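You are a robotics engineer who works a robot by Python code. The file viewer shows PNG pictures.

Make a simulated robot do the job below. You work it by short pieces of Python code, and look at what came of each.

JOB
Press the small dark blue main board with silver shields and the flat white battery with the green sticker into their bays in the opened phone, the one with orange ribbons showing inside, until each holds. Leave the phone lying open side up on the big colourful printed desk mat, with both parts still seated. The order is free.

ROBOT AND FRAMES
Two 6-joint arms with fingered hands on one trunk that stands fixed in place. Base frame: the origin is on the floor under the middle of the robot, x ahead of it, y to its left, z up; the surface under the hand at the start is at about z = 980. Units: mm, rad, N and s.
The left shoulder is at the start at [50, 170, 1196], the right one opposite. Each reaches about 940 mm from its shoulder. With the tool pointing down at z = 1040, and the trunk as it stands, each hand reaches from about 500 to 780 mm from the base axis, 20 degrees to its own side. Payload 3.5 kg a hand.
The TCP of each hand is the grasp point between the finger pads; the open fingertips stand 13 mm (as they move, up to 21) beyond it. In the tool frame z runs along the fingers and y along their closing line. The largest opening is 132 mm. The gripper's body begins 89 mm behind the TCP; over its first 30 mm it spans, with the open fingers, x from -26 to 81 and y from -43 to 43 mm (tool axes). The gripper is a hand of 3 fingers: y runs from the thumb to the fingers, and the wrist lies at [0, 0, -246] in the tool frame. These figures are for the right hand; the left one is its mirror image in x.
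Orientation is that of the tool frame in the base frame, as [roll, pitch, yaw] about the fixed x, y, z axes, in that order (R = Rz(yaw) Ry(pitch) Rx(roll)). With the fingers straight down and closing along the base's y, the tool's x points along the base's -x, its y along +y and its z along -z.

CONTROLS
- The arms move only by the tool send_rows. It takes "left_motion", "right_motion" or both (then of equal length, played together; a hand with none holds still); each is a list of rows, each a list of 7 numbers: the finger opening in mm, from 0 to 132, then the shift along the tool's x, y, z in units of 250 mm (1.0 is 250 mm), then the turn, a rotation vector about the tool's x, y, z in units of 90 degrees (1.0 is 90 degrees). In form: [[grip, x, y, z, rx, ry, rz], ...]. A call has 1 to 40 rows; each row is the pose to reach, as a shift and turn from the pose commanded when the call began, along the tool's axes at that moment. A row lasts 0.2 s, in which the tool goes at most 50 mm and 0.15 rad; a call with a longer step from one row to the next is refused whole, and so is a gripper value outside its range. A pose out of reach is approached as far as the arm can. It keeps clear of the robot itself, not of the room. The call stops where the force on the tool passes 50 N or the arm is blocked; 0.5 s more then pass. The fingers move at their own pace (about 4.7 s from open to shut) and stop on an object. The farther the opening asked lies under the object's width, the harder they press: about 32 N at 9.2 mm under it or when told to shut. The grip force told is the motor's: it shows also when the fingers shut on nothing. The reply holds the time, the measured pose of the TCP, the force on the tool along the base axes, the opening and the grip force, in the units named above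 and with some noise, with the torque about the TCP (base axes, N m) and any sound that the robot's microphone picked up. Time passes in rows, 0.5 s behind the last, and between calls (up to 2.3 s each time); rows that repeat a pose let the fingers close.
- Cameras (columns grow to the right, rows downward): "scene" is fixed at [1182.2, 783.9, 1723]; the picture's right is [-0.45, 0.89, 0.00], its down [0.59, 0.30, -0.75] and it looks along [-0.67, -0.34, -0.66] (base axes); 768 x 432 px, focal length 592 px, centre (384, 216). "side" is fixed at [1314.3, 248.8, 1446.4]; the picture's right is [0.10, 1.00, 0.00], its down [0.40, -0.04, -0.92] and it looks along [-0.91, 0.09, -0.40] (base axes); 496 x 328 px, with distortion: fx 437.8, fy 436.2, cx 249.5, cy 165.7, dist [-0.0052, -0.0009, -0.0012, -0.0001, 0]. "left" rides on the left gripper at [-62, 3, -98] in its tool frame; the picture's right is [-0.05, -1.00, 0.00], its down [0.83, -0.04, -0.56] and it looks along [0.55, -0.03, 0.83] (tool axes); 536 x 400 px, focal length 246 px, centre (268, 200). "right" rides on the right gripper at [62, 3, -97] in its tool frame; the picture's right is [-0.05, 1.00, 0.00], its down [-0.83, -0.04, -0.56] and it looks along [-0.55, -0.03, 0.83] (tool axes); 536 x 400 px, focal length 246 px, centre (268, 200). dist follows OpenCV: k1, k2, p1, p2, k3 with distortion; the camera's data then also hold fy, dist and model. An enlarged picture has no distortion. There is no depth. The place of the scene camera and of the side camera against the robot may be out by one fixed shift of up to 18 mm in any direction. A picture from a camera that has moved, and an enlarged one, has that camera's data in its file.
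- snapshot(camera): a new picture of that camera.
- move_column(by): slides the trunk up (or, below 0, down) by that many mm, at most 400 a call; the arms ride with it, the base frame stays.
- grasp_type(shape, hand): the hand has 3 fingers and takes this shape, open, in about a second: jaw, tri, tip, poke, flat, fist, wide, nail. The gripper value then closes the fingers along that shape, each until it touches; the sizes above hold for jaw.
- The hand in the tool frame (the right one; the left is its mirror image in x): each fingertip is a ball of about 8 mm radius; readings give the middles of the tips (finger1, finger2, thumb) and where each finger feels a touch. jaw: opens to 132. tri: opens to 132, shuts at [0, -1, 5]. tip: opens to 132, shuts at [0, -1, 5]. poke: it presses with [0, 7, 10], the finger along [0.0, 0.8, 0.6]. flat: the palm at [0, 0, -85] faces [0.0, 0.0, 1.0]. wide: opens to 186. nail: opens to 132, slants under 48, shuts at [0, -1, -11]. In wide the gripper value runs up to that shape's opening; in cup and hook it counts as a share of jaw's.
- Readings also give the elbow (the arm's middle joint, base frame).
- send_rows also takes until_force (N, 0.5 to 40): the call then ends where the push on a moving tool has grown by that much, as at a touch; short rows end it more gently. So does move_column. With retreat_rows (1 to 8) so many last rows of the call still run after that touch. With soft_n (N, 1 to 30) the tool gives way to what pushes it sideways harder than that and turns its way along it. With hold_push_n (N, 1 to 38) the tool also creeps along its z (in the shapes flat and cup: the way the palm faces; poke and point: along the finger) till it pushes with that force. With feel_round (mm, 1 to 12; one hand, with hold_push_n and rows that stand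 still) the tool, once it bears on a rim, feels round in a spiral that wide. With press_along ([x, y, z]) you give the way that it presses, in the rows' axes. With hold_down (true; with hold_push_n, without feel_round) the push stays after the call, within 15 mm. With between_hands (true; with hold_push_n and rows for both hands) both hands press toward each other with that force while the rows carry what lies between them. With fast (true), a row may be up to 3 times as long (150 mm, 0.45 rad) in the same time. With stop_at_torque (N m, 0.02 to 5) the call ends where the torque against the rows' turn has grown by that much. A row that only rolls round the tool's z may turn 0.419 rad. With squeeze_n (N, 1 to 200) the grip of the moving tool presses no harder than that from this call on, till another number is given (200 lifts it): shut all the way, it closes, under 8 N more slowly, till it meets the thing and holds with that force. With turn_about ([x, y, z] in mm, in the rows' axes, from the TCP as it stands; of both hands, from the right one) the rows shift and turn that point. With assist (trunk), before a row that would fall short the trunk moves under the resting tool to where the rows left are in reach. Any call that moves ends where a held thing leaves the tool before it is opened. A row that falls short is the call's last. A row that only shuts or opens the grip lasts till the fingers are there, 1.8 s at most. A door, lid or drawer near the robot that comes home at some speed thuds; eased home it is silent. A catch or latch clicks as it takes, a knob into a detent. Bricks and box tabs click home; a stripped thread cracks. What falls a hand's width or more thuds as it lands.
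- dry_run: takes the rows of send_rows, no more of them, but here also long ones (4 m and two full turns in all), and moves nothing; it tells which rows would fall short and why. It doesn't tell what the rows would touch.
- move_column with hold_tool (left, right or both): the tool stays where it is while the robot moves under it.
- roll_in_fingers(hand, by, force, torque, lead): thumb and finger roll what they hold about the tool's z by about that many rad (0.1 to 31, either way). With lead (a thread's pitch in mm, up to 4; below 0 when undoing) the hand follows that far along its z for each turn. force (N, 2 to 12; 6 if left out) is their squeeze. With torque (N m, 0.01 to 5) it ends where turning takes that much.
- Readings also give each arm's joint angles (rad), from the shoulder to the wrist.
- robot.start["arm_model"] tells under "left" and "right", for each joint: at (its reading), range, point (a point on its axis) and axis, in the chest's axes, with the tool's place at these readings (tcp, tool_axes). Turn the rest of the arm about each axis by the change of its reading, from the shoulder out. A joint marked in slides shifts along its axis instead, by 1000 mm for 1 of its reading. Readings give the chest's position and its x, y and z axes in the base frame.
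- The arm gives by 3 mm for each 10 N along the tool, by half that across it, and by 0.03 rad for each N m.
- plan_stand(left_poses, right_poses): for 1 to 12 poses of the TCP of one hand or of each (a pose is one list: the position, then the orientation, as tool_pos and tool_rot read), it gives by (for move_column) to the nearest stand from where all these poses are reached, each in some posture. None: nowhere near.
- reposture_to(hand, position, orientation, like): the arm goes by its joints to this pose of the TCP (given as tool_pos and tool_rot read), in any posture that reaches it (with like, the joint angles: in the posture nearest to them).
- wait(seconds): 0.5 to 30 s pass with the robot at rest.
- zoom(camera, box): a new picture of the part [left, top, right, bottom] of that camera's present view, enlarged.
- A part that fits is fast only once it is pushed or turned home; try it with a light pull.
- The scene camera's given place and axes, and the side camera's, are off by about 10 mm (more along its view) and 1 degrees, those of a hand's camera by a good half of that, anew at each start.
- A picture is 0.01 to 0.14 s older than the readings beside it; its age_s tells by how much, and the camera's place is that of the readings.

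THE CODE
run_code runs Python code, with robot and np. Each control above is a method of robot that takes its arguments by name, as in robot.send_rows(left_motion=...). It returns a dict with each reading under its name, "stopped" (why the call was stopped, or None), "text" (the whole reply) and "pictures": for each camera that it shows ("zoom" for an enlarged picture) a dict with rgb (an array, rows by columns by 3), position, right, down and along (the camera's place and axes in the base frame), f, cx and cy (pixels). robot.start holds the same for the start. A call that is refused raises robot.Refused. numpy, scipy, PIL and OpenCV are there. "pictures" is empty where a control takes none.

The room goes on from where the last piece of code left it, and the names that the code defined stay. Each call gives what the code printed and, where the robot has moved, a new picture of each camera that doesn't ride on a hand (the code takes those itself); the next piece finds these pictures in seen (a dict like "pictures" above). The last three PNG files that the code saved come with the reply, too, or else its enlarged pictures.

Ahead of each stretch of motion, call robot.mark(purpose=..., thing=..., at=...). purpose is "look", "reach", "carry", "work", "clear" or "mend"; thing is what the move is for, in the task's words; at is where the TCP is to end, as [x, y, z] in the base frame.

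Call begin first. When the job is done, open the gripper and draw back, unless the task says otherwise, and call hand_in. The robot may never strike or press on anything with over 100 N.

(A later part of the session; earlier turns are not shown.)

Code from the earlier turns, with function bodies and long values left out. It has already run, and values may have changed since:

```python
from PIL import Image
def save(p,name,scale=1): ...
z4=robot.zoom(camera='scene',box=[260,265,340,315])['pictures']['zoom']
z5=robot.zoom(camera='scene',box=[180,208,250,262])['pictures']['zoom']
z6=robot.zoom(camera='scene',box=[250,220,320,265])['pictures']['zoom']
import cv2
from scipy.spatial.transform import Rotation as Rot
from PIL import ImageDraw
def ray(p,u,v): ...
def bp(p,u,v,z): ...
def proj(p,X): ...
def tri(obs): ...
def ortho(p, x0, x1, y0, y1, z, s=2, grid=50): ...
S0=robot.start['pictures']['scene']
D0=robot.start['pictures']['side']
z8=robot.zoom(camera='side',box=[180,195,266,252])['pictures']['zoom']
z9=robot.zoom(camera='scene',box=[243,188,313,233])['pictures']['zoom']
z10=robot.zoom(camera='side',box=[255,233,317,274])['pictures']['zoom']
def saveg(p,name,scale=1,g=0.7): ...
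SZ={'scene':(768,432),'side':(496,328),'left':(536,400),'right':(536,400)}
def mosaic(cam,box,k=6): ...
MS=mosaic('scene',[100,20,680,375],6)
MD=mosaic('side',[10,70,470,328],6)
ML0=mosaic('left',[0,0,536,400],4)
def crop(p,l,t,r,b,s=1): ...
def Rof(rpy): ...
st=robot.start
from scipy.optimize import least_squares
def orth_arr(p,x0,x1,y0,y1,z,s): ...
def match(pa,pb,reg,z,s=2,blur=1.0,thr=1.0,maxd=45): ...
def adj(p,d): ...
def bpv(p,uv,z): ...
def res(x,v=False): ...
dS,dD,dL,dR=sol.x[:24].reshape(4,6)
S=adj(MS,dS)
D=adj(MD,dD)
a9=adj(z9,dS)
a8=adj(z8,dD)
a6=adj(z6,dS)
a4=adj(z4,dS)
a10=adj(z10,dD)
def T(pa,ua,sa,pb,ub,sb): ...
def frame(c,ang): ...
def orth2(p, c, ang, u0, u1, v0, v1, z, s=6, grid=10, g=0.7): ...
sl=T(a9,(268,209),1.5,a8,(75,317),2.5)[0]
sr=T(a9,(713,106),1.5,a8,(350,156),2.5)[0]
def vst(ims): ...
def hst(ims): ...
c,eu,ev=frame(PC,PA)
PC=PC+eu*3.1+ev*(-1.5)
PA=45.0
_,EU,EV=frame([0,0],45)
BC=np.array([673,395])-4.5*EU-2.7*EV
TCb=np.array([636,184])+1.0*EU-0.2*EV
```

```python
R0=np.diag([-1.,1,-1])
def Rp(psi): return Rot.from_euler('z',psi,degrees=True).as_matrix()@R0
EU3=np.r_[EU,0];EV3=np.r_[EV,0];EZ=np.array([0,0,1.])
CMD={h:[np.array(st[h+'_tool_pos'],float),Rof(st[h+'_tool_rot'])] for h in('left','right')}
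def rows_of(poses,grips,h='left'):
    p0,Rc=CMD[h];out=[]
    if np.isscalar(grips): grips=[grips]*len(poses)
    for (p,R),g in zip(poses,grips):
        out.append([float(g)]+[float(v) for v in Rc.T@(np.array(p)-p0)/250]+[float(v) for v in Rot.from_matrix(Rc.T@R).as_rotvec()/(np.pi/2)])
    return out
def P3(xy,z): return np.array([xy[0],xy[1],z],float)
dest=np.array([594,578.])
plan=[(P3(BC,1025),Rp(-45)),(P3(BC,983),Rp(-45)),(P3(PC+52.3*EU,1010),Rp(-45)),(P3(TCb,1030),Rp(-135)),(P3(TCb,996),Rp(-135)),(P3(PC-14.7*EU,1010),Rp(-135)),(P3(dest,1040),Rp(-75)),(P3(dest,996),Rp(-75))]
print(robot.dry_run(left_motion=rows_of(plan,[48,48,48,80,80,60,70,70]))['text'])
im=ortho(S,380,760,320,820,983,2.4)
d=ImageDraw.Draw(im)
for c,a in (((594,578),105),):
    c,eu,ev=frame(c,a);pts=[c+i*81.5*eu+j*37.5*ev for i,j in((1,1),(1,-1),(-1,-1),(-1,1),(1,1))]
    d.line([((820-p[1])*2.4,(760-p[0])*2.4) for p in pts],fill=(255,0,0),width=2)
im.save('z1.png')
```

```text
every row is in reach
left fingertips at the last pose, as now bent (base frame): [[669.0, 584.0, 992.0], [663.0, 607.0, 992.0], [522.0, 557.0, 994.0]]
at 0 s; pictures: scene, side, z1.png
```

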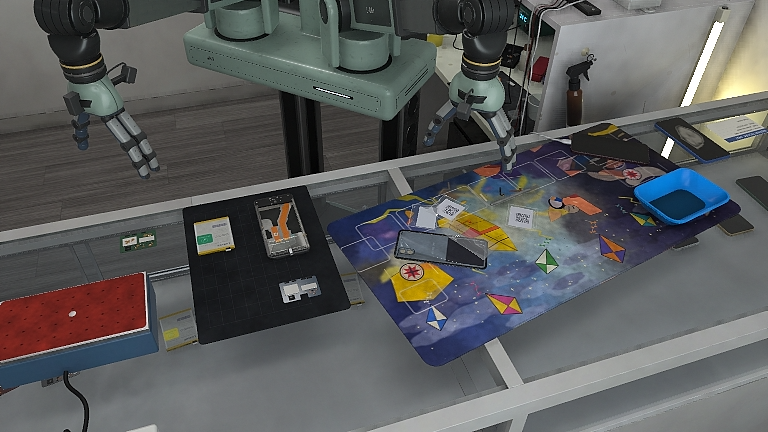

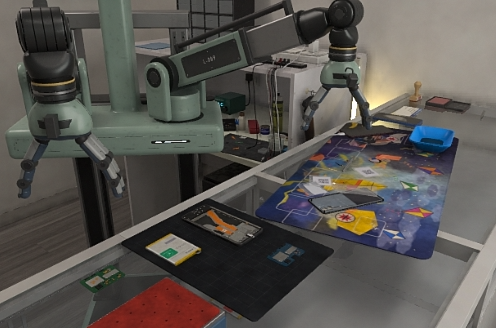

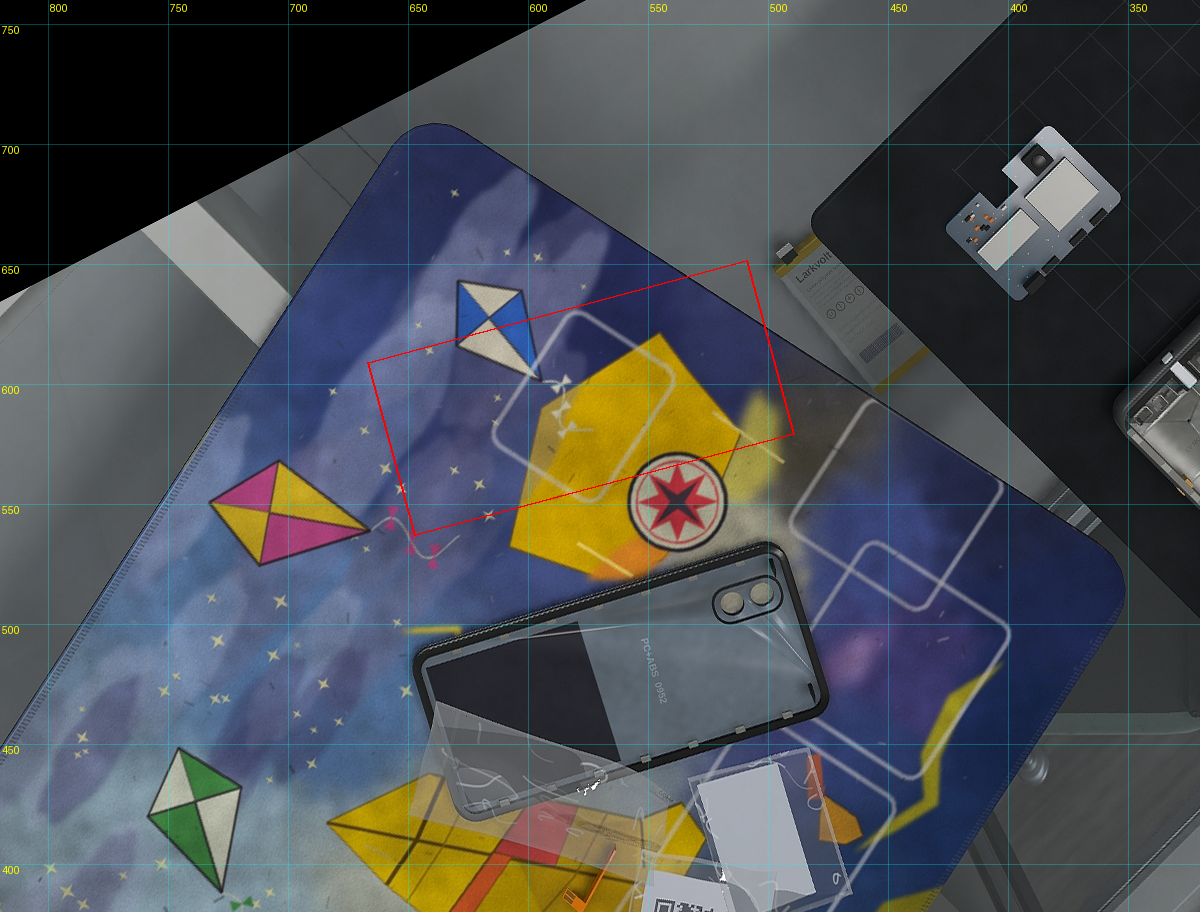

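```python
from scipy.spatial.transform import Slerp
def ease(n): 
    t=np.arange(1,n+1)/n; return t*t*(3-2*t)
def bez(ctrl,s):
    from math import comb
    n=len(ctrl)-1
    return sum(comb(n,i)*(1-s)**(n-i)*s**i*np.array(c,float) for i,c in enumerate(ctrl))
def path(ctrl,R1,n,h='left',r0=0.0,r1=1.0):
    p0,Rc=CMD[h]; sl=Slerp([0,1],Rot.from_matrix([Rc,R1]))
    return [(bez([p0]+list(ctrl),s),sl(float(np.clip((s-r0)/(r1-r0),0,1))).as_matrix()) for s in ease(n)]
LOG=[]
def show(r,h='left'):
    print('\n'.join(l for l in r['text'].split('\n') if not l.startswith(('right_','chest','trunk','left_elbow'))))
def send(poses,grips,h='left',**kw):
    r=robot.send_rows(**{h+'_motion':rows_of(poses,grips,h)},**kw)
    LOG.append(r)
    if r['stopped'] is None and 'hold_push_n' not in kw and 'soft_n' not in kw: CMD[h]=[np.array(poses[-1][0]),poses[-1][1]]
    else: CMD[h]=[np.array(r[h+'_tool_pos'],float),poses[-1][1]]
    show(r); print('stopped:',r['stopped'],'| aimed',poses[-1][0])
    return r
GB=BC+2.0*EV
robot.mark(purpose='reach',thing='small dark blue main board',at=[float(GB[0]),float(GB[1]),983.0])
r=robot.grasp_type(shape='nail',hand='left');show(r)
ps=path([P3(GB-np.array([60,-34]),1100),P3(GB,1015)],Rp(-45),16)
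r=send(ps,48)
```

```text
time_s: 0.9
left_tool_pos: [374.7, 555.6, 1131.2]
left_tool_rot: [-3.139, 0.001, -3.141]
left_contact_force: [0.8, 0.7, -0.7]
left_ft_torque: [-0.02, -0.02, -0.01]
left_grip_width: 131.9
left_grip_force: 0.1
left_shape: nail
left_fingertips: [[-11.4, 74.2, 5.1], [12.7, 73.7, 4.8], [0.2, -74.7, 4.2]]
left_joint angles: [0.869, 1.92, 0.0, 0.117, 0.0, -1.92, 0.702]
time_s: 5.0
left_tool_pos: [671.1, 390.3, 1014.6]
left_tool_rot: [-3.137, 0.0, 2.358]
left_contact_force: [0.1, -0.5, -0.4]
left_ft_torque: [-0.01, 0.0, -0.01]
left_grip_width: 48.3
left_grip_force: 0.1
left_shape: nail
left_fingertips: [[-11.9, 31.4, -11.3], [11.5, 32.8, -11.1], [-0.4, -32.5, -10.5]]
left_joint angles: [0.34, 1.672, 0.0, 0.244, 0.0, -1.676, 0.447]
left joints allow a turn about the tool's z of: [3.316, -2.443]
stopped: None | aimed [ 670.313  391.323 1015.   ]
at 5 s; pictures: scene, side
```

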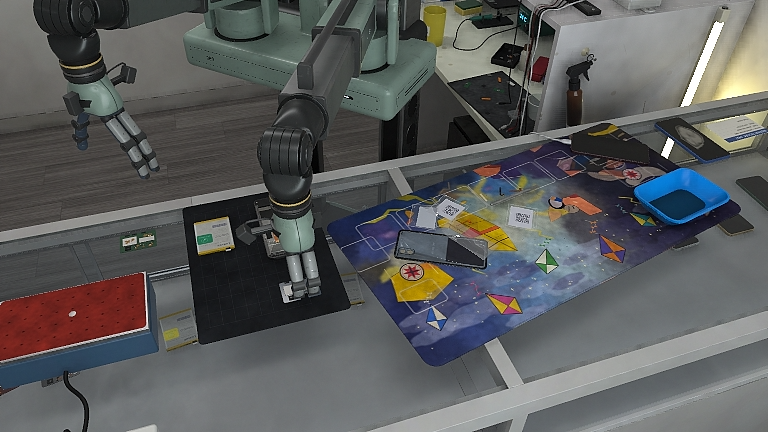

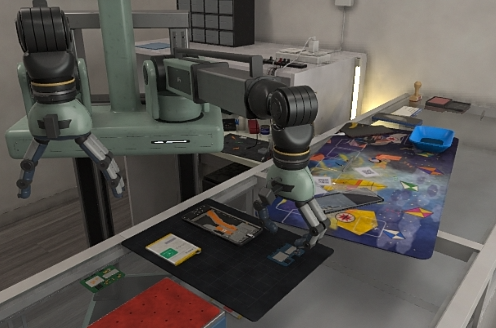

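```python
def look(cam,X,half=None):
    base={'scene':(S0,dS),'side':(D0,dD)}[cam]
    c=proj(adj(base[0],base[1]),X);W,H=SZ[cam]
    if half is None:
        z=robot.zoom(camera=cam,box=[float(c[0]-W/12),float(c[1]-H/12),float(c[0]+W/12),float(c[1]+H/12)])['pictures']['zoom']
    else:
        z=mosaic(cam,[int(c[0]-half[0]),int(c[1]-half[1]),int(c[0]+half[0]),int(c[1]+half[1])])
    return adj(z,base[1])
r1=r
ML1=mosaic('left',[0,0,536,400],4)
s1=look('scene',P3(GB,1010));d1=look('side',P3(GB,1015))
saveg(ML1,'z1.png',0.65);saveg(s1,'z2.png',1.6);saveg(d1,'z3.png',2.5)
print({k:v for k,v in ML1.items() if k!='rgb'})
```

```text
{'f': 984.9, 'cx': 1072, 'cy': 800, 'cam': 'left', 'position': array([ 717.3,  347.8, 1112.2]), 'right': array([-0.6673, -0.7448,  0.0045]), 'down': array([-0.6167,  0.5559,  0.5574]), 'along': array([-0.4177,  0.3693, -0.8301])}
at 5 s; pictures: z1.png, z2.png, z3.png
```

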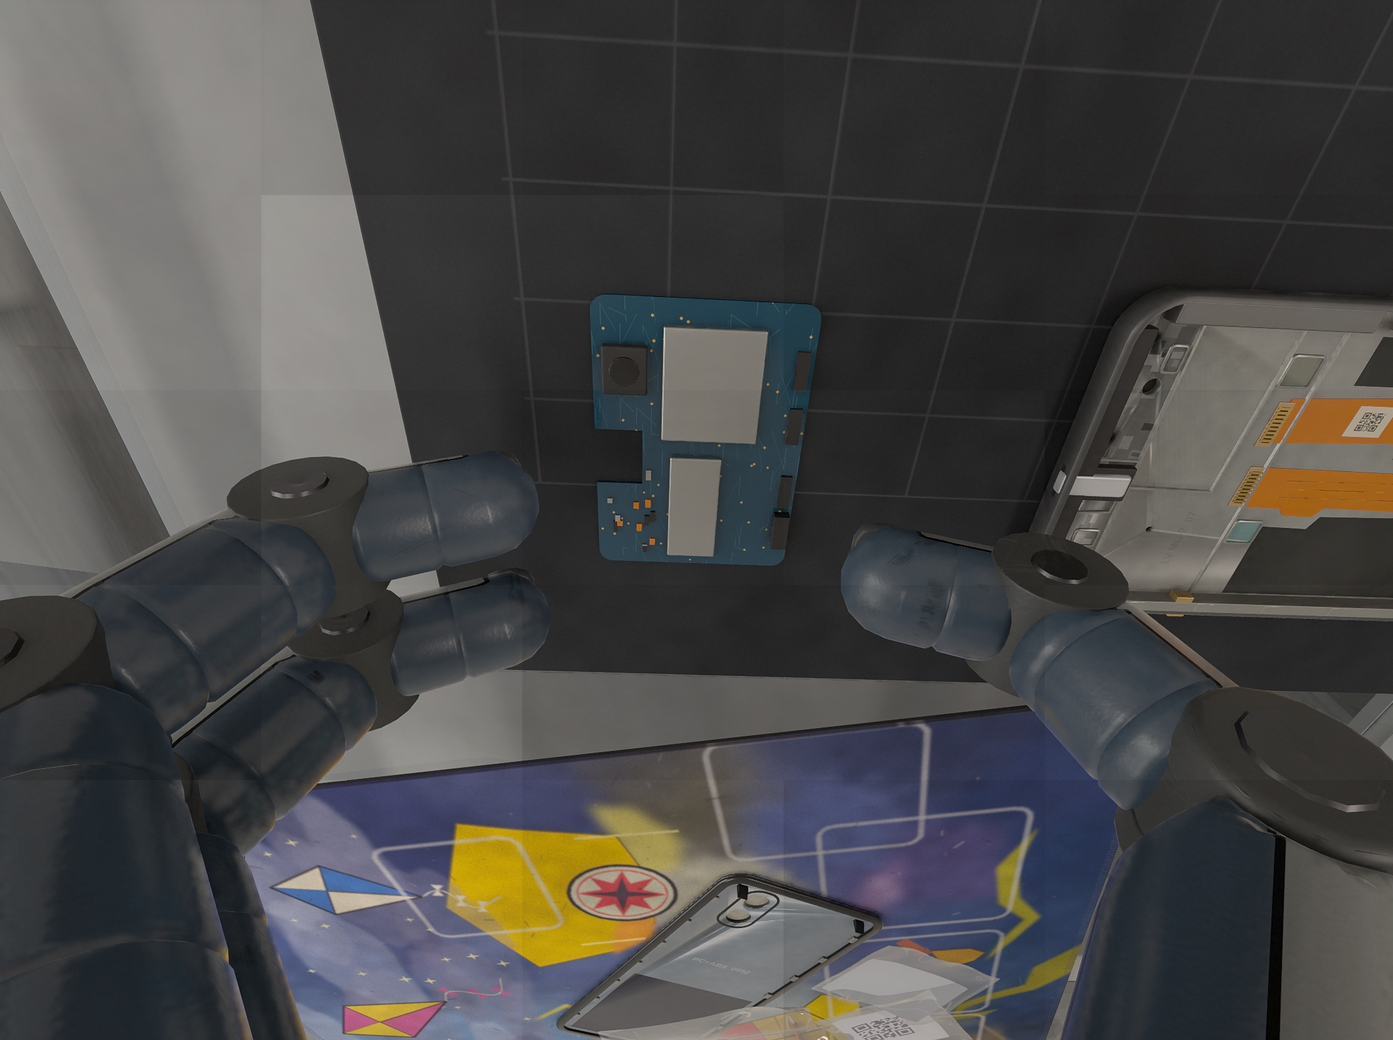

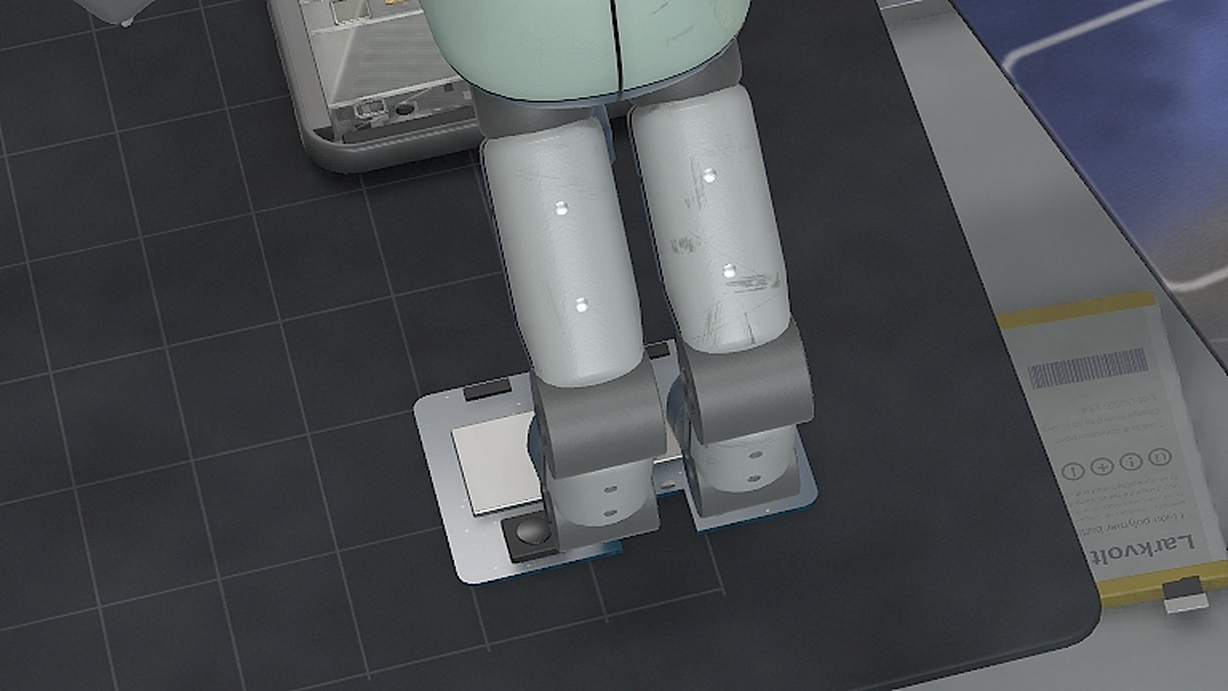

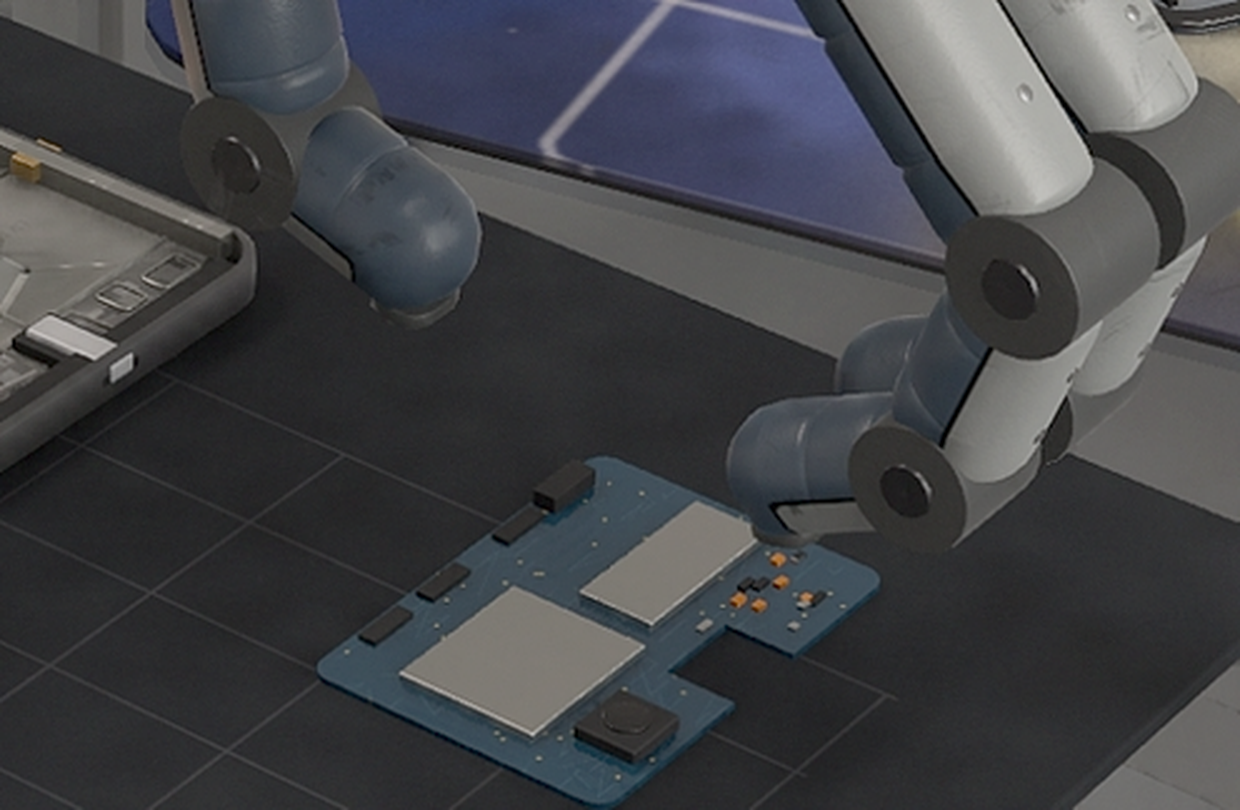

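```python
def camM(p): return np.stack([p['right'],p['down'],p['along']],1)
L0=adj(ML0,dL)
# correction in the camera's own frame
M0=camM(adj(ML0,np.zeros(6)))
HE=np.r_[M0.T@dL[:3],M0.T@dL[3:]]
def hand(p,he=None):
    he=HE if he is None else he
    M=camM(adj(p,np.zeros(6)));return adj(p,np.r_[M@he[:3],M@he[3:]])
L1=hand(ML1)
def corr(ref,p,reg,z,s,blur,thr,maxd=8):
    a,b=match(ref,p,reg,z,s,blur,thr,maxd);return bpv(ref,a,z),b
cs=[]
for reg,z,s,bl in [((480,690,390,700),982.95,2,1.0),((545,625,260,350),986.25,5,1.5)]:
    c=corr(S,L1,reg,z,s,bl,1.5);cs.append(c);print(len(c[0]))
# board notch corners, mat grid
def BW(u,v,z,c=np.array([673,395])): return P3(c+u*EU+v*EV,z)
man=[(BW(7.6,-6,984),(642.5,431)),(BW(7.6,6.8,984),(642.5,483)),(BW(17.7,-6,984),(595,429)),(BW(17.7,6.8,984),(597.5,481)),
(BW(3.7,-31.9,982.95),(669,303)),(BW(-23.9,-31.9,982.95),(821,311))]
man=man[:4]
X=np.vstack([c[0] for c in cs]+[np.array([m[0] for m in man])]*3);UV=np.vstack([c[1] for c in cs]+[np.array([m[1] for m in man])/0.65]*3)
def pnp(p,X,UV):
    f=lambda d:(proj(adj(p,d),X)-UV).ravel()
    s=least_squares(f,np.zeros(6),x_scale=[1,1,1,.005,.005,.005],loss='soft_l1')
    print('pnp',s.x,'rms',np.sqrt(np.mean(s.fun**2)));return adj(p,s.x)
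L1p=pnp(L1,X,UV)
def he_of(p,q):
    M=camM(adj(p,np.zeros(6)));return np.r_[M.T@(q['position']-p['position']),Rot.from_matrix(M.T@camM(q)).as_rotvec()]
print(HE,he_of(ML1,L1p))
for n,ua,ub in [('thumb',(897,583),(413,243)),('f1',(483,508),(792,468))]:
    Xw=T(L1p,ua,0.65,d1,ub,2.5);print(n,Xw,(Xw[0][:2]-BC)@EU,(Xw[0][:2]-BC)@EV)
print(np.array(r1['left_tool_pos'])+np.array(r1['left_fingertips'])@Rof(r1['left_tool_rot']).T)
orth2(L1p,BC,45,-40,40,-40,40,984,12).save('z1.png')
orth2(L1p,PC,45,10,90,-40,40,989.8,12).save('z2.png')
```

```text
242
14
pnp [ 0.7699  1.1307 -0.1571  0.0047  0.002  -0.0003] rms 1.0614890232204515
[-1.0676 -3.5953  3.4347  0.0116  0.0038  0.0068] [-2.4242 -3.5291  3.661   0.007   0.0019  0.0059]
thumb (array([ 646.7,  369.1, 1024.6]), 0.15) -32.41097397793778 2.982842712474669
f1 (array([ 702.6,  405.8, 1026.4]), 0.37) 33.0671139599365 -10.593607486307029
[[ 701.7292  404.1804 1025.7557]
 [ 686.1405  421.6878 1025.5492]
 [ 648.4782  367.0296 1025.2491]]
at 5 s; pictures: z1.png, z2.png
```

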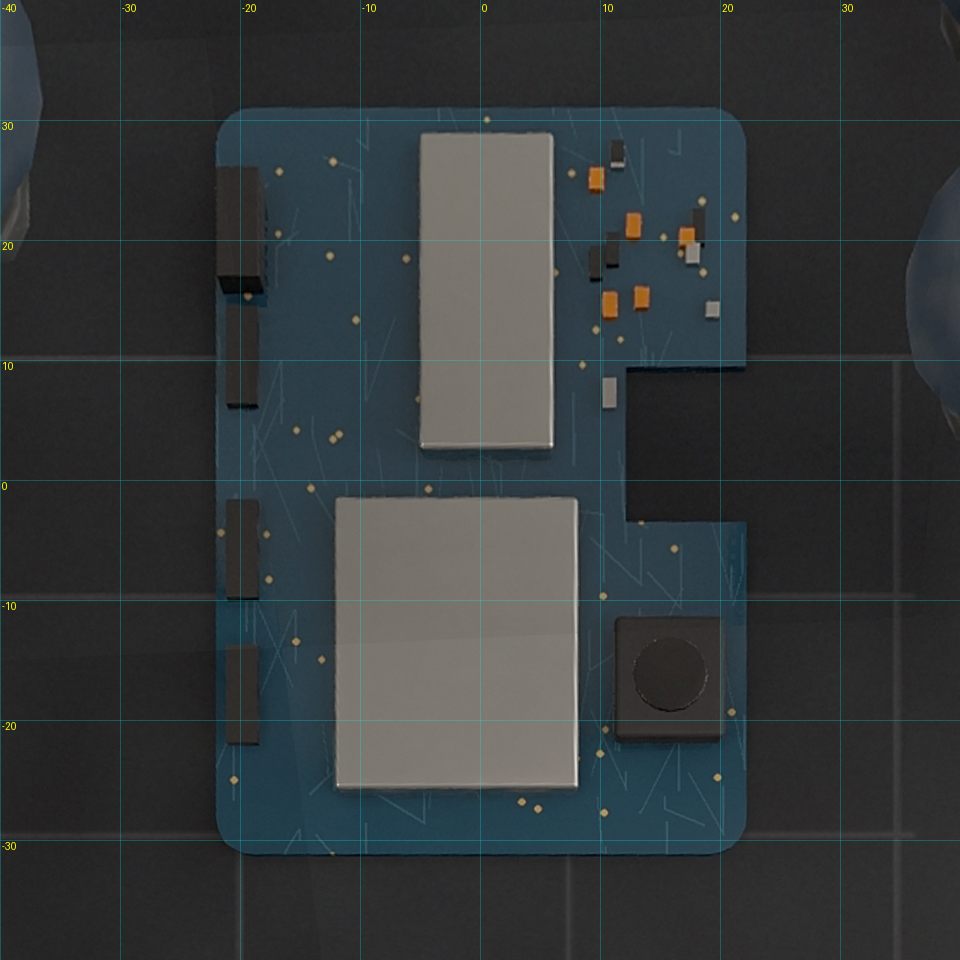

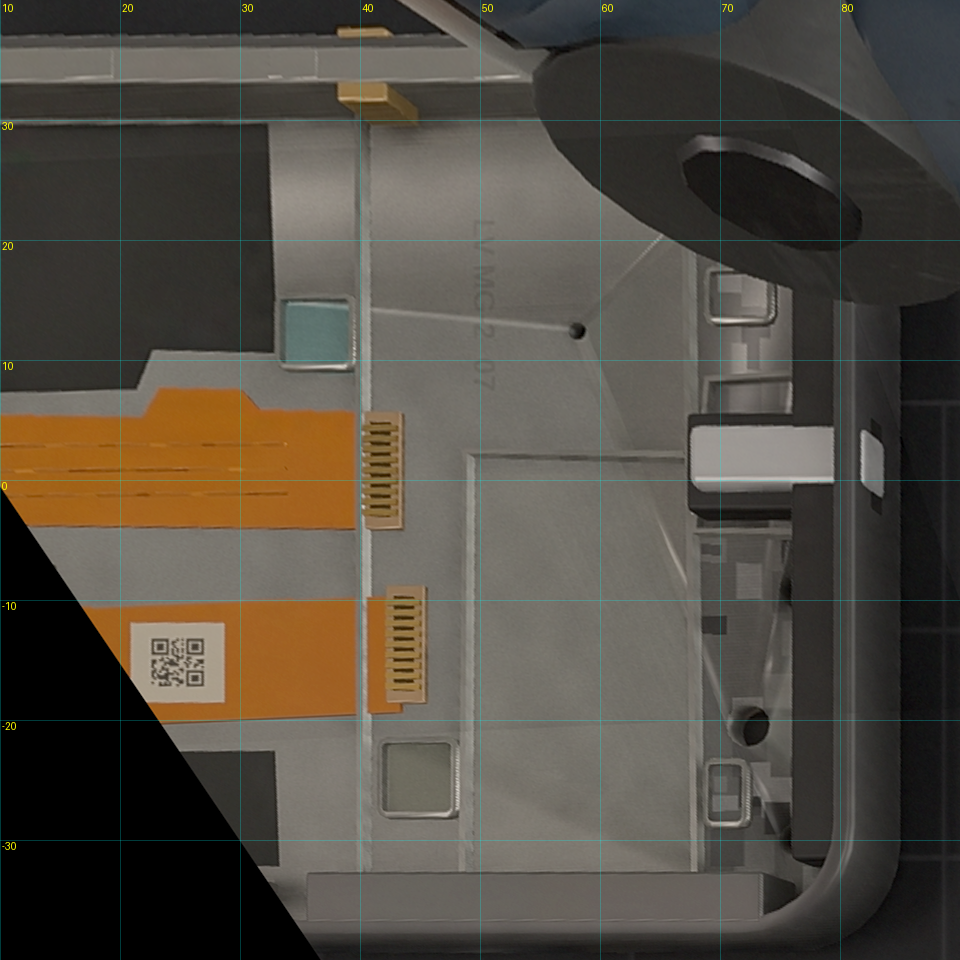

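```python
HE=0.5*(HE+he_of(ML1,L1p))
zs_=[1011,1006,1001,996,991,987.5,985.5,984.3,983.3,982.3,981.3,980.3,979.5]
r=send([(P3(GB,z),Rp(-45)) for z in zs_],44,until_force=3)
d2=look('side',P3(GB,995));saveg(d2,'z1.png',2.5)
```

```text
time_s: 7.8
left_tool_pos: [670.4, 388.9, 982.5]
left_tool_rot: [-3.137, 0.0, 2.358]
left_contact_force: [0.5, 0.1, 0.9]
left_ft_torque: [0.02, -0.01, 0.01]
left_grip_width: 43.4
left_grip_force: 0.0
left_shape: nail
left_fingertips: [[-11.3, 29.5, -11.3], [12.7, 29.8, -10.6], [0.6, -31.4, -12.3]]
left_joint angles: [0.339, 1.621, 0.0, 0.239, 0.0, -1.625, 0.449]
left joints allow a turn about the tool's z of: [3.316, -2.443]
stopped: None | aimed [670.313 391.323 979.5  ]
at 8 s; pictures: scene, side, z1.png
```

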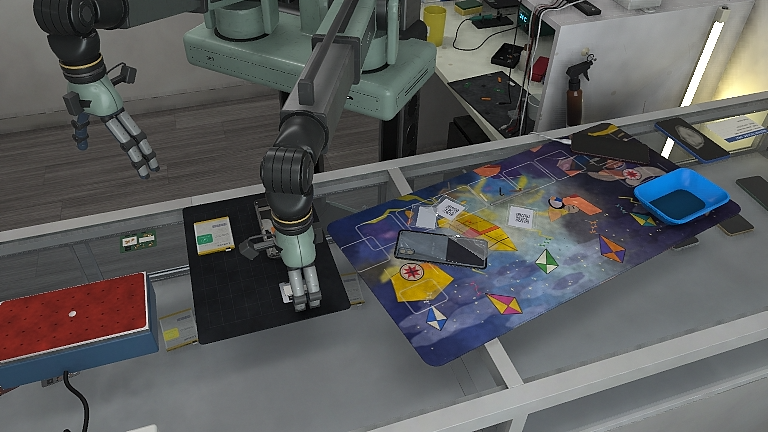

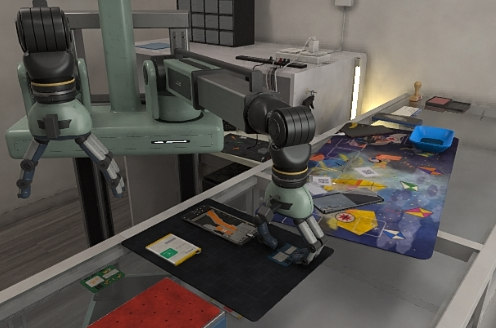

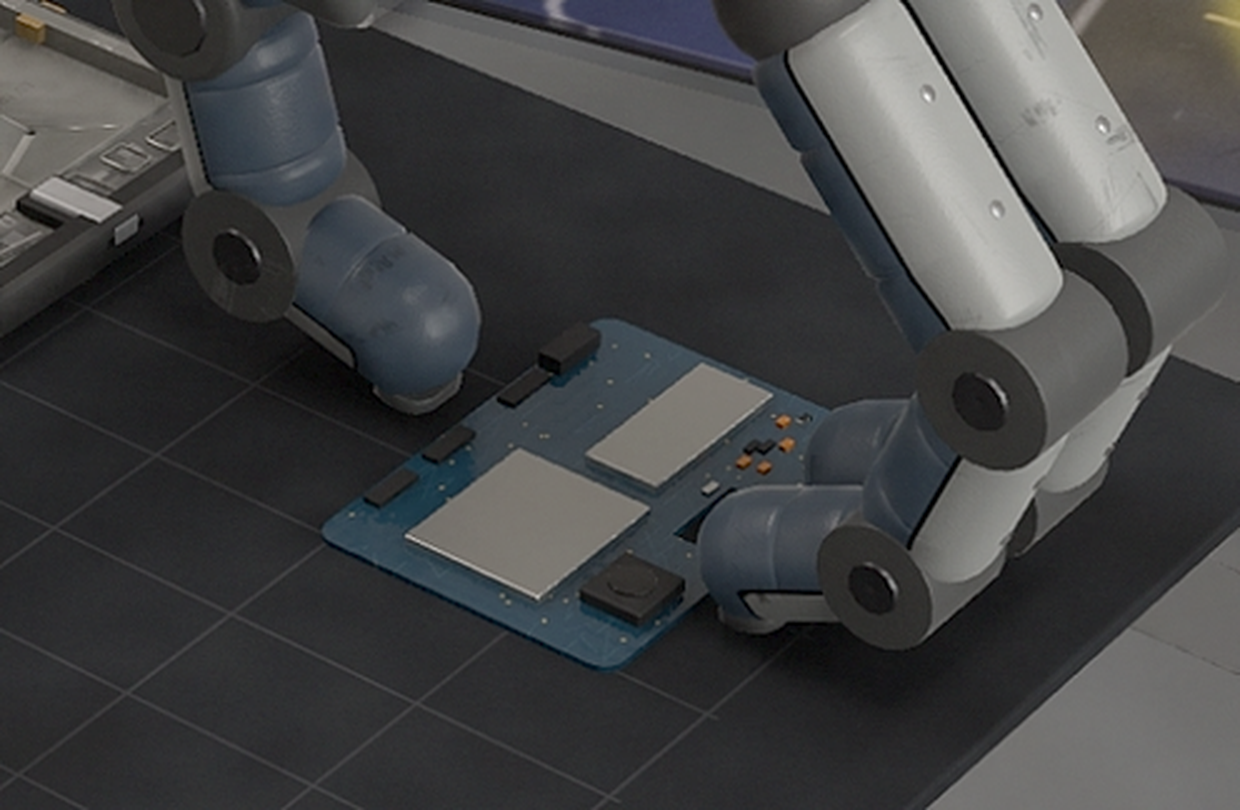

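```python
cp=tuple(CMD['left'])
r=send([cp]*3,0,squeeze_n=5,hold_push_n=3)
d2=look('side',P3(GB,995));saveg(d2,'z1.png',2.5)
h2=robot.zoom(camera='left',box=[150,110,390,290])['pictures']['zoom'];saveg(h2,'z2.png',2.2)
```

```text
time_s: 10.8
left_tool_pos: [669.8, 390.3, 982.7]
left_tool_rot: [-3.136, -0.002, 2.359]
left_contact_force: [0.6, 0.3, 2.6]
left_mean force: [-0.05, 0.56, 4.25]
left_ft_torque: [-0.09, 0.07, 0.04]
left_grip_width: 27.5
left_grip_force: 4.8
left_shape: nail
left_fingertips: [[-11.9, 10.8, -11.3], [12.0, 5.4, -12.3], [0.0, -30.1, -11.6]]
left_touch: [[-15.6, 5.7, -3.7], -, [-1.2, -25.1, -2.5]]
left_joint angles: [0.34, 1.621, 0.0, 0.239, 0.0, -1.628, 0.449]
left joints allow a turn about the tool's z of: [3.316, -2.443]
stopped: None | aimed [670.313 391.323 979.5  ]
at 11 s; pictures: scene, side, z1.png, z2.png
```

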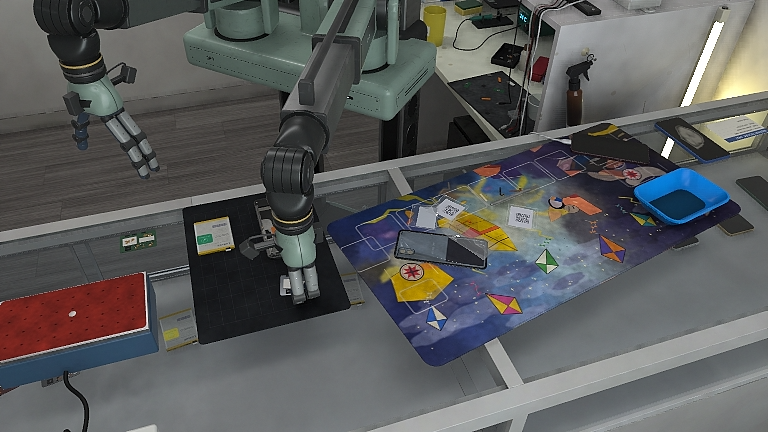

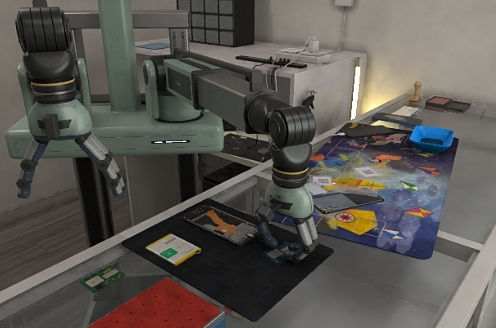

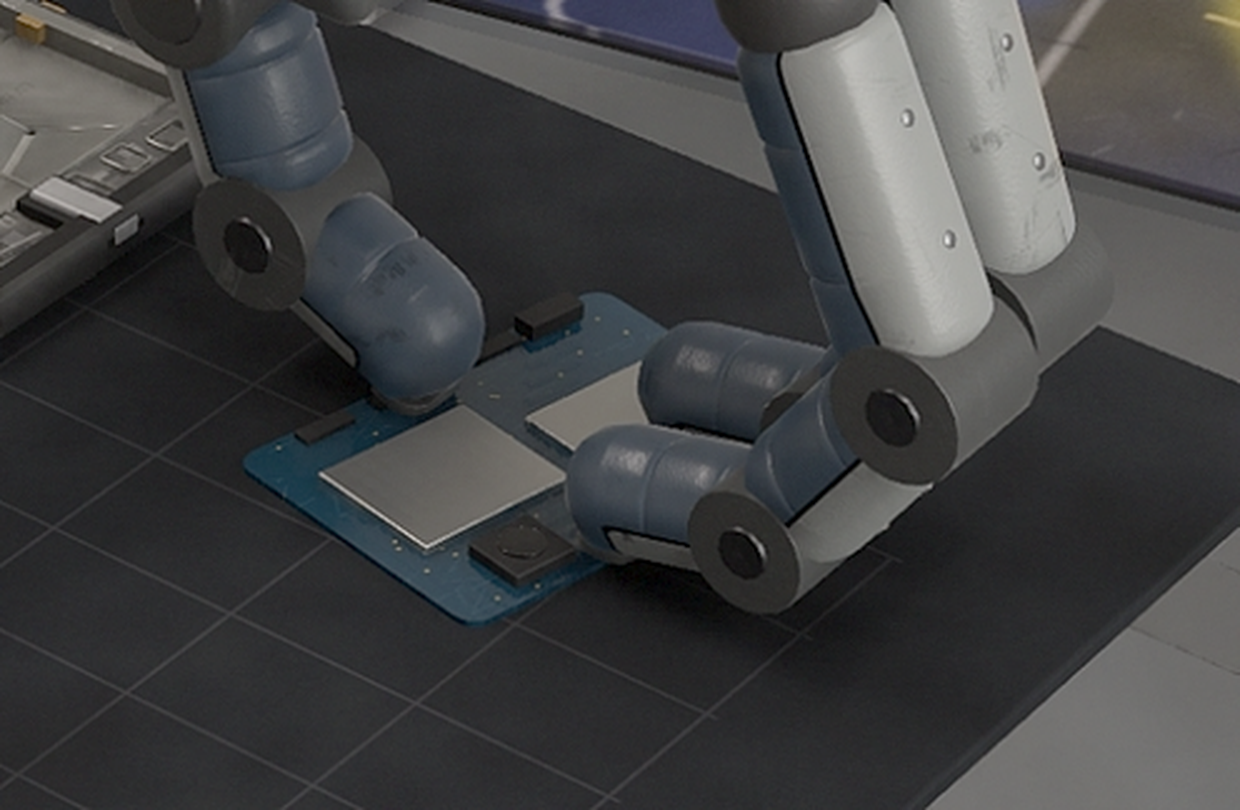

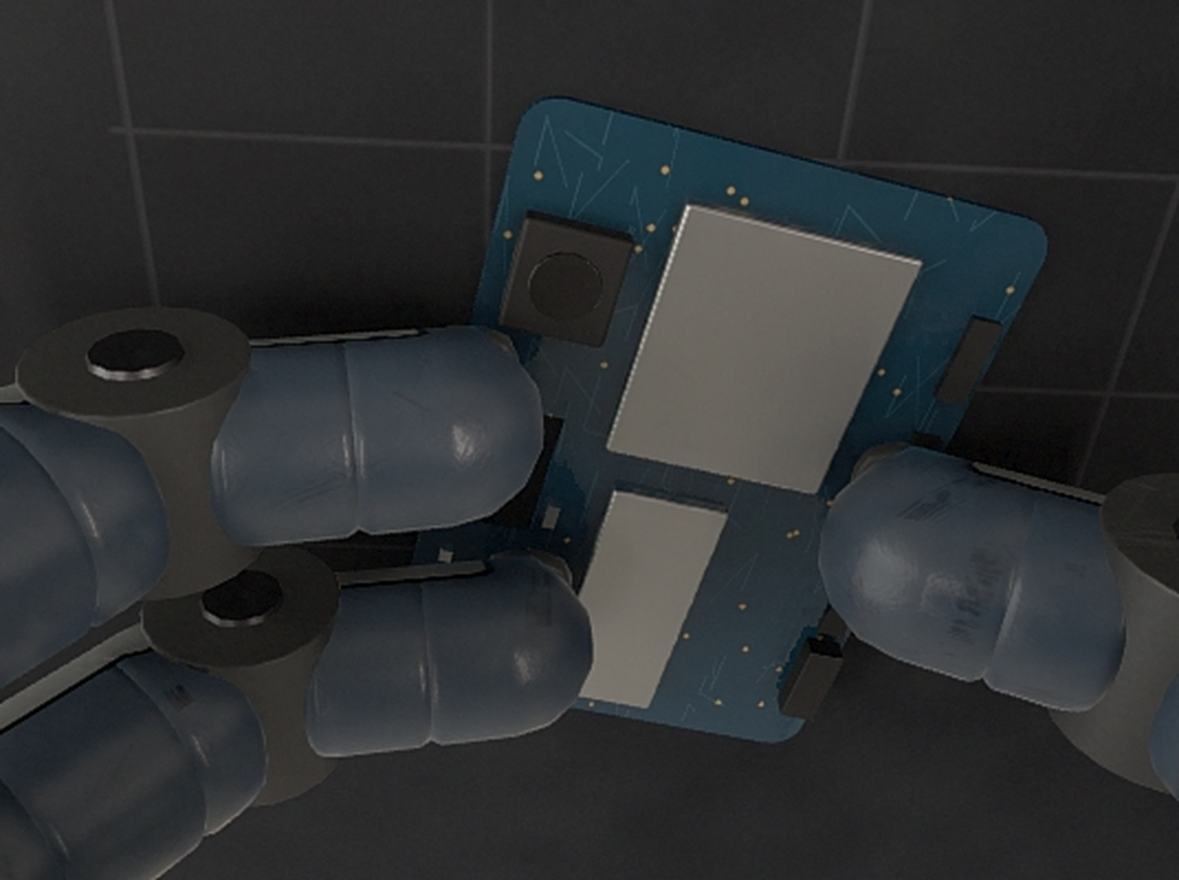

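```python
r2=r
ML2=mosaic('left',[150,100,400,290],6)
saveg(ML2,'z1.png',1.0)
# board model from the earlier top view (px of the 12 px/mm picture -> board frame)
def bm(px,py,z):
    X=P3(BC+(px/12-40)*EU+(40-py/12)*EV,984); u=proj(L1p,X); Y=bp(L1p,u[0],u[1],z)
    return np.array([(Y[:2]-BC)@EU,(Y[:2]-BC)@EV,z-984])
BM={'d1':bm(610,812,984),'d2':bm(537,808,984),'d3':bm(521,801,984),'d4':bm(703,776,984),'d5':bm(732,712,984),'d6':bm(599,753,984),'d7':bm(234,780,984),'d8':bm(603,596,984),
'd9':bm(321,659,984),'d10':bm(296,636,984),'d11':bm(428,489,984),'d12':bm(356,320,984),'d13':bm(330,256,984),'d14':bm(406,259,984),'d15':bm(333,161,984),'d16':bm(279,171,984),'d17':bm(582,365,984),'d18':bm(339,434,984)}
for k,v in BM.items(): print(k,v)
ob={'d1':(665,170),'d2':(731,190),'d3':(745,201),'d4':(538,175),'d5':(508,234),'d6':(651,228),'d7':(1010,290),'d8':(604,365),'d9':(881,372),'d10':(897,392),'d11':(731,482),'d12':(742,606),'d13':(745,649),'d14':(686,636),'d15':(718,702),'d16':(761,704),'d17':(567,540),'d18':(790,535)}
def fitpose(obs,c0,R0_):
    # obs: list of (picture, model point, uv)
    def f(x):
        R=Rot.from_rotvec(x[3:]).as_matrix()@R0_
        return np.concatenate([(proj(p,c0+x[:3]+R@m)-np.array(uv))/p['f']*np.linalg.norm(c0-p['position']) for p,m,uv in obs])
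    s=least_squares(f,np.zeros(6),x_scale=[1,1,1,.02,.02,.02])
    R=Rot.from_rotvec(s.x[3:]).as_matrix()@R0_
    print('centre',c0+s.x[:3],'rpy deg',Rot.from_matrix(R).as_euler('xyz',degrees=True),'rms mm',np.sqrt(np.mean(s.fun**2)))
    return c0+s.x[:3],R
Rz=lambda a:Rot.from_euler('z',a,degrees=True).as_matrix()
H2=hand(h2)
cB,RB=fitpose([(H2,BM[k],np.array(v)/2.2) for k,v in ob.items()],P3(BC,984),Rz(45))
pt=np.array(r2['left_tool_pos']);Rt=Rof(r2['left_tool_rot'])
print(r2['left_touch'])
for q in list(r2['left_fingertips'])+[[-15.6,5.7,-3.7],[-1.2,-25.1,-2.5]]: print(q,RB.T@(pt+Rt@np.array(q)-cB))
```

```text
d1 [ 10.8333 -27.6667   0.    ]
d2 [  4.75   -27.3333   0.    ]
d3 [  3.4167 -26.75     0.    ]
d4 [ 18.5833 -24.6667   0.    ]
d5 [ 21.     -19.3333   0.    ]
d6 [  9.9167 -22.75     0.    ]
d7 [-20.5 -25.    0. ]
d8 [10.25   -9.6667  0.    ]
d9 [-13.25   -14.9167   0.    ]
d10 [-15.3333 -13.       0.    ]
d11 [-4.3333 -0.75    0.    ]
d12 [-10.3333  13.3333   0.    ]
d13 [-12.5     18.6667   0.    ]
d14 [-6.1667 18.4167  0.    ]
d15 [-12.25    26.5833   0.    ]
d16 [-16.75  25.75   0.  ]
d17 [8.5    9.5833 0.    ]
d18 [-11.75     3.8333   0.    ]
centre [665.1678 382.5193 984.7345] rpy deg [-0.4647 -0.4977 32.9935] rms mm 0.2523753575169819
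[[-15.6, 5.7, -3.7], None, [-1.2, -25.1, -2.5]]
[-11.9, 10.8, -11.3] [21.3329 -5.4344  8.9524]
[12.0, 5.4, -12.3] [11.0327 16.7795 10.3001]
[0.0, -30.1, -11.6] [-21.1475  -2.4302   9.8983]
[-15.6, 5.7, -3.7] [ 17.017  -10.059    1.3731]
[-1.2, -25.1, -2.5] [-16.1401  -2.4679   0.7237]
at 11 s; pictures: z1.png
```

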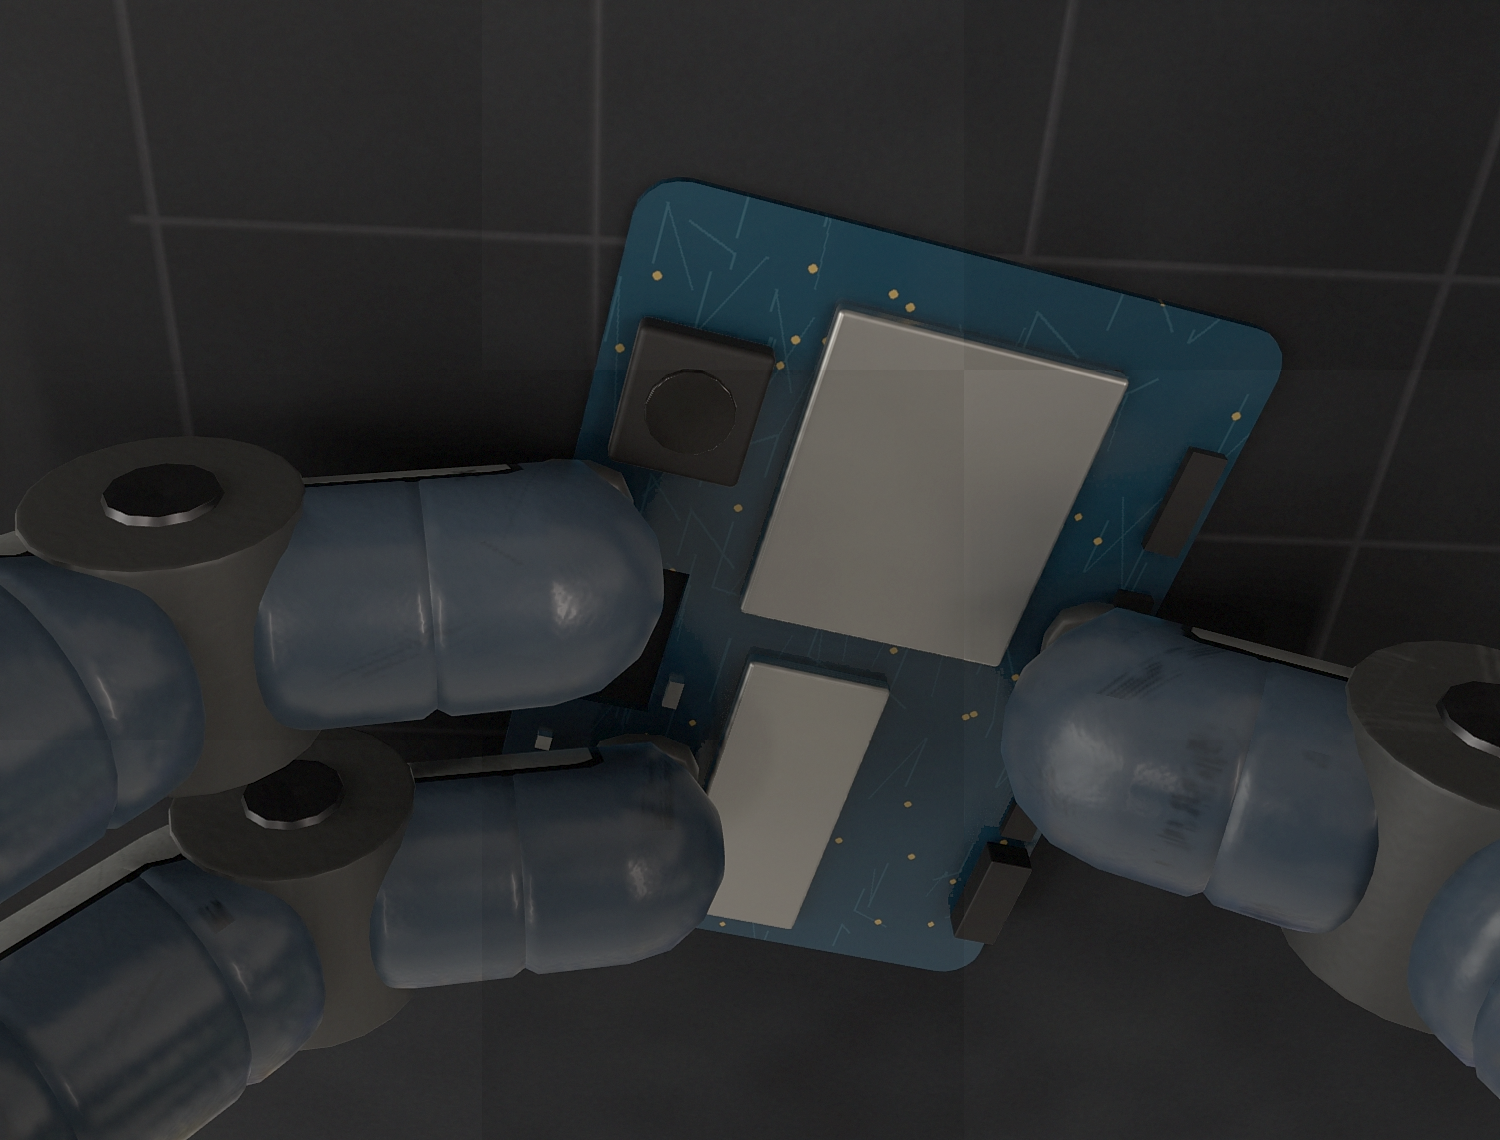

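```python
print('d1',T(adj(z4,dS),(378/1,418),1.5,a10,(427,478),2))
# same dots in the side picture before (d1 pic) and now (d2 pic)
sd={'d1':(427,570),'d2':(398,548),'d3':(393,541),'d4':(497,598),'d7':(279,448),'d10':(376,434),'d15':(626,332),'d16':(597,319)}
c_,R_=fitpose([(d2,BM[k],np.array(v)/2.5) for k,v in sd.items()]+[(H2,BM[k],np.array(v)/2.2) for k,v in ob.items()],cB,RB)
for k,v in sd.items(): print(k,T(H2,ob[k],2.2,d2,v,2.5))
s2=look('scene',P3(GB,990))
saveg(crop(d2,120,110,290,260,7),'z1.png',1,0.55);saveg(crop(s2,200,80,560,350,3),'z2.png')
orth2(hand(ML2),BC,45,-40,40,-40,40,982.95,12).save('z3.png')
```

```text
d1 (array([698.6, 377.6, 984.2]), 0.04)
centre [665.3316 382.4093 985.1198] rpy deg [-0.5458 -0.1487 33.121 ] rms mm 0.2774387548018659
d1 (array([688.9, 364.9, 985.4]), 0.03)
d2 (array([684.2, 362.1, 985.5]), 0.01)
d3 (array([682.8, 361.8, 985.5]), 0.09)
d4 (array([695.1, 372.4, 985.3]), 0.05)
d7 (array([661.9, 350.5, 985.4]), 0.08)
d10 (array([660.1, 362.9, 985.4]), 0.03)
d15 (array([641.3, 397.6, 985.6]), 0.2)
d16 (array([638.3, 394.4, 985.8]), 0.16)
at 11 s; pictures: z1.png, z2.png, z3.png
```

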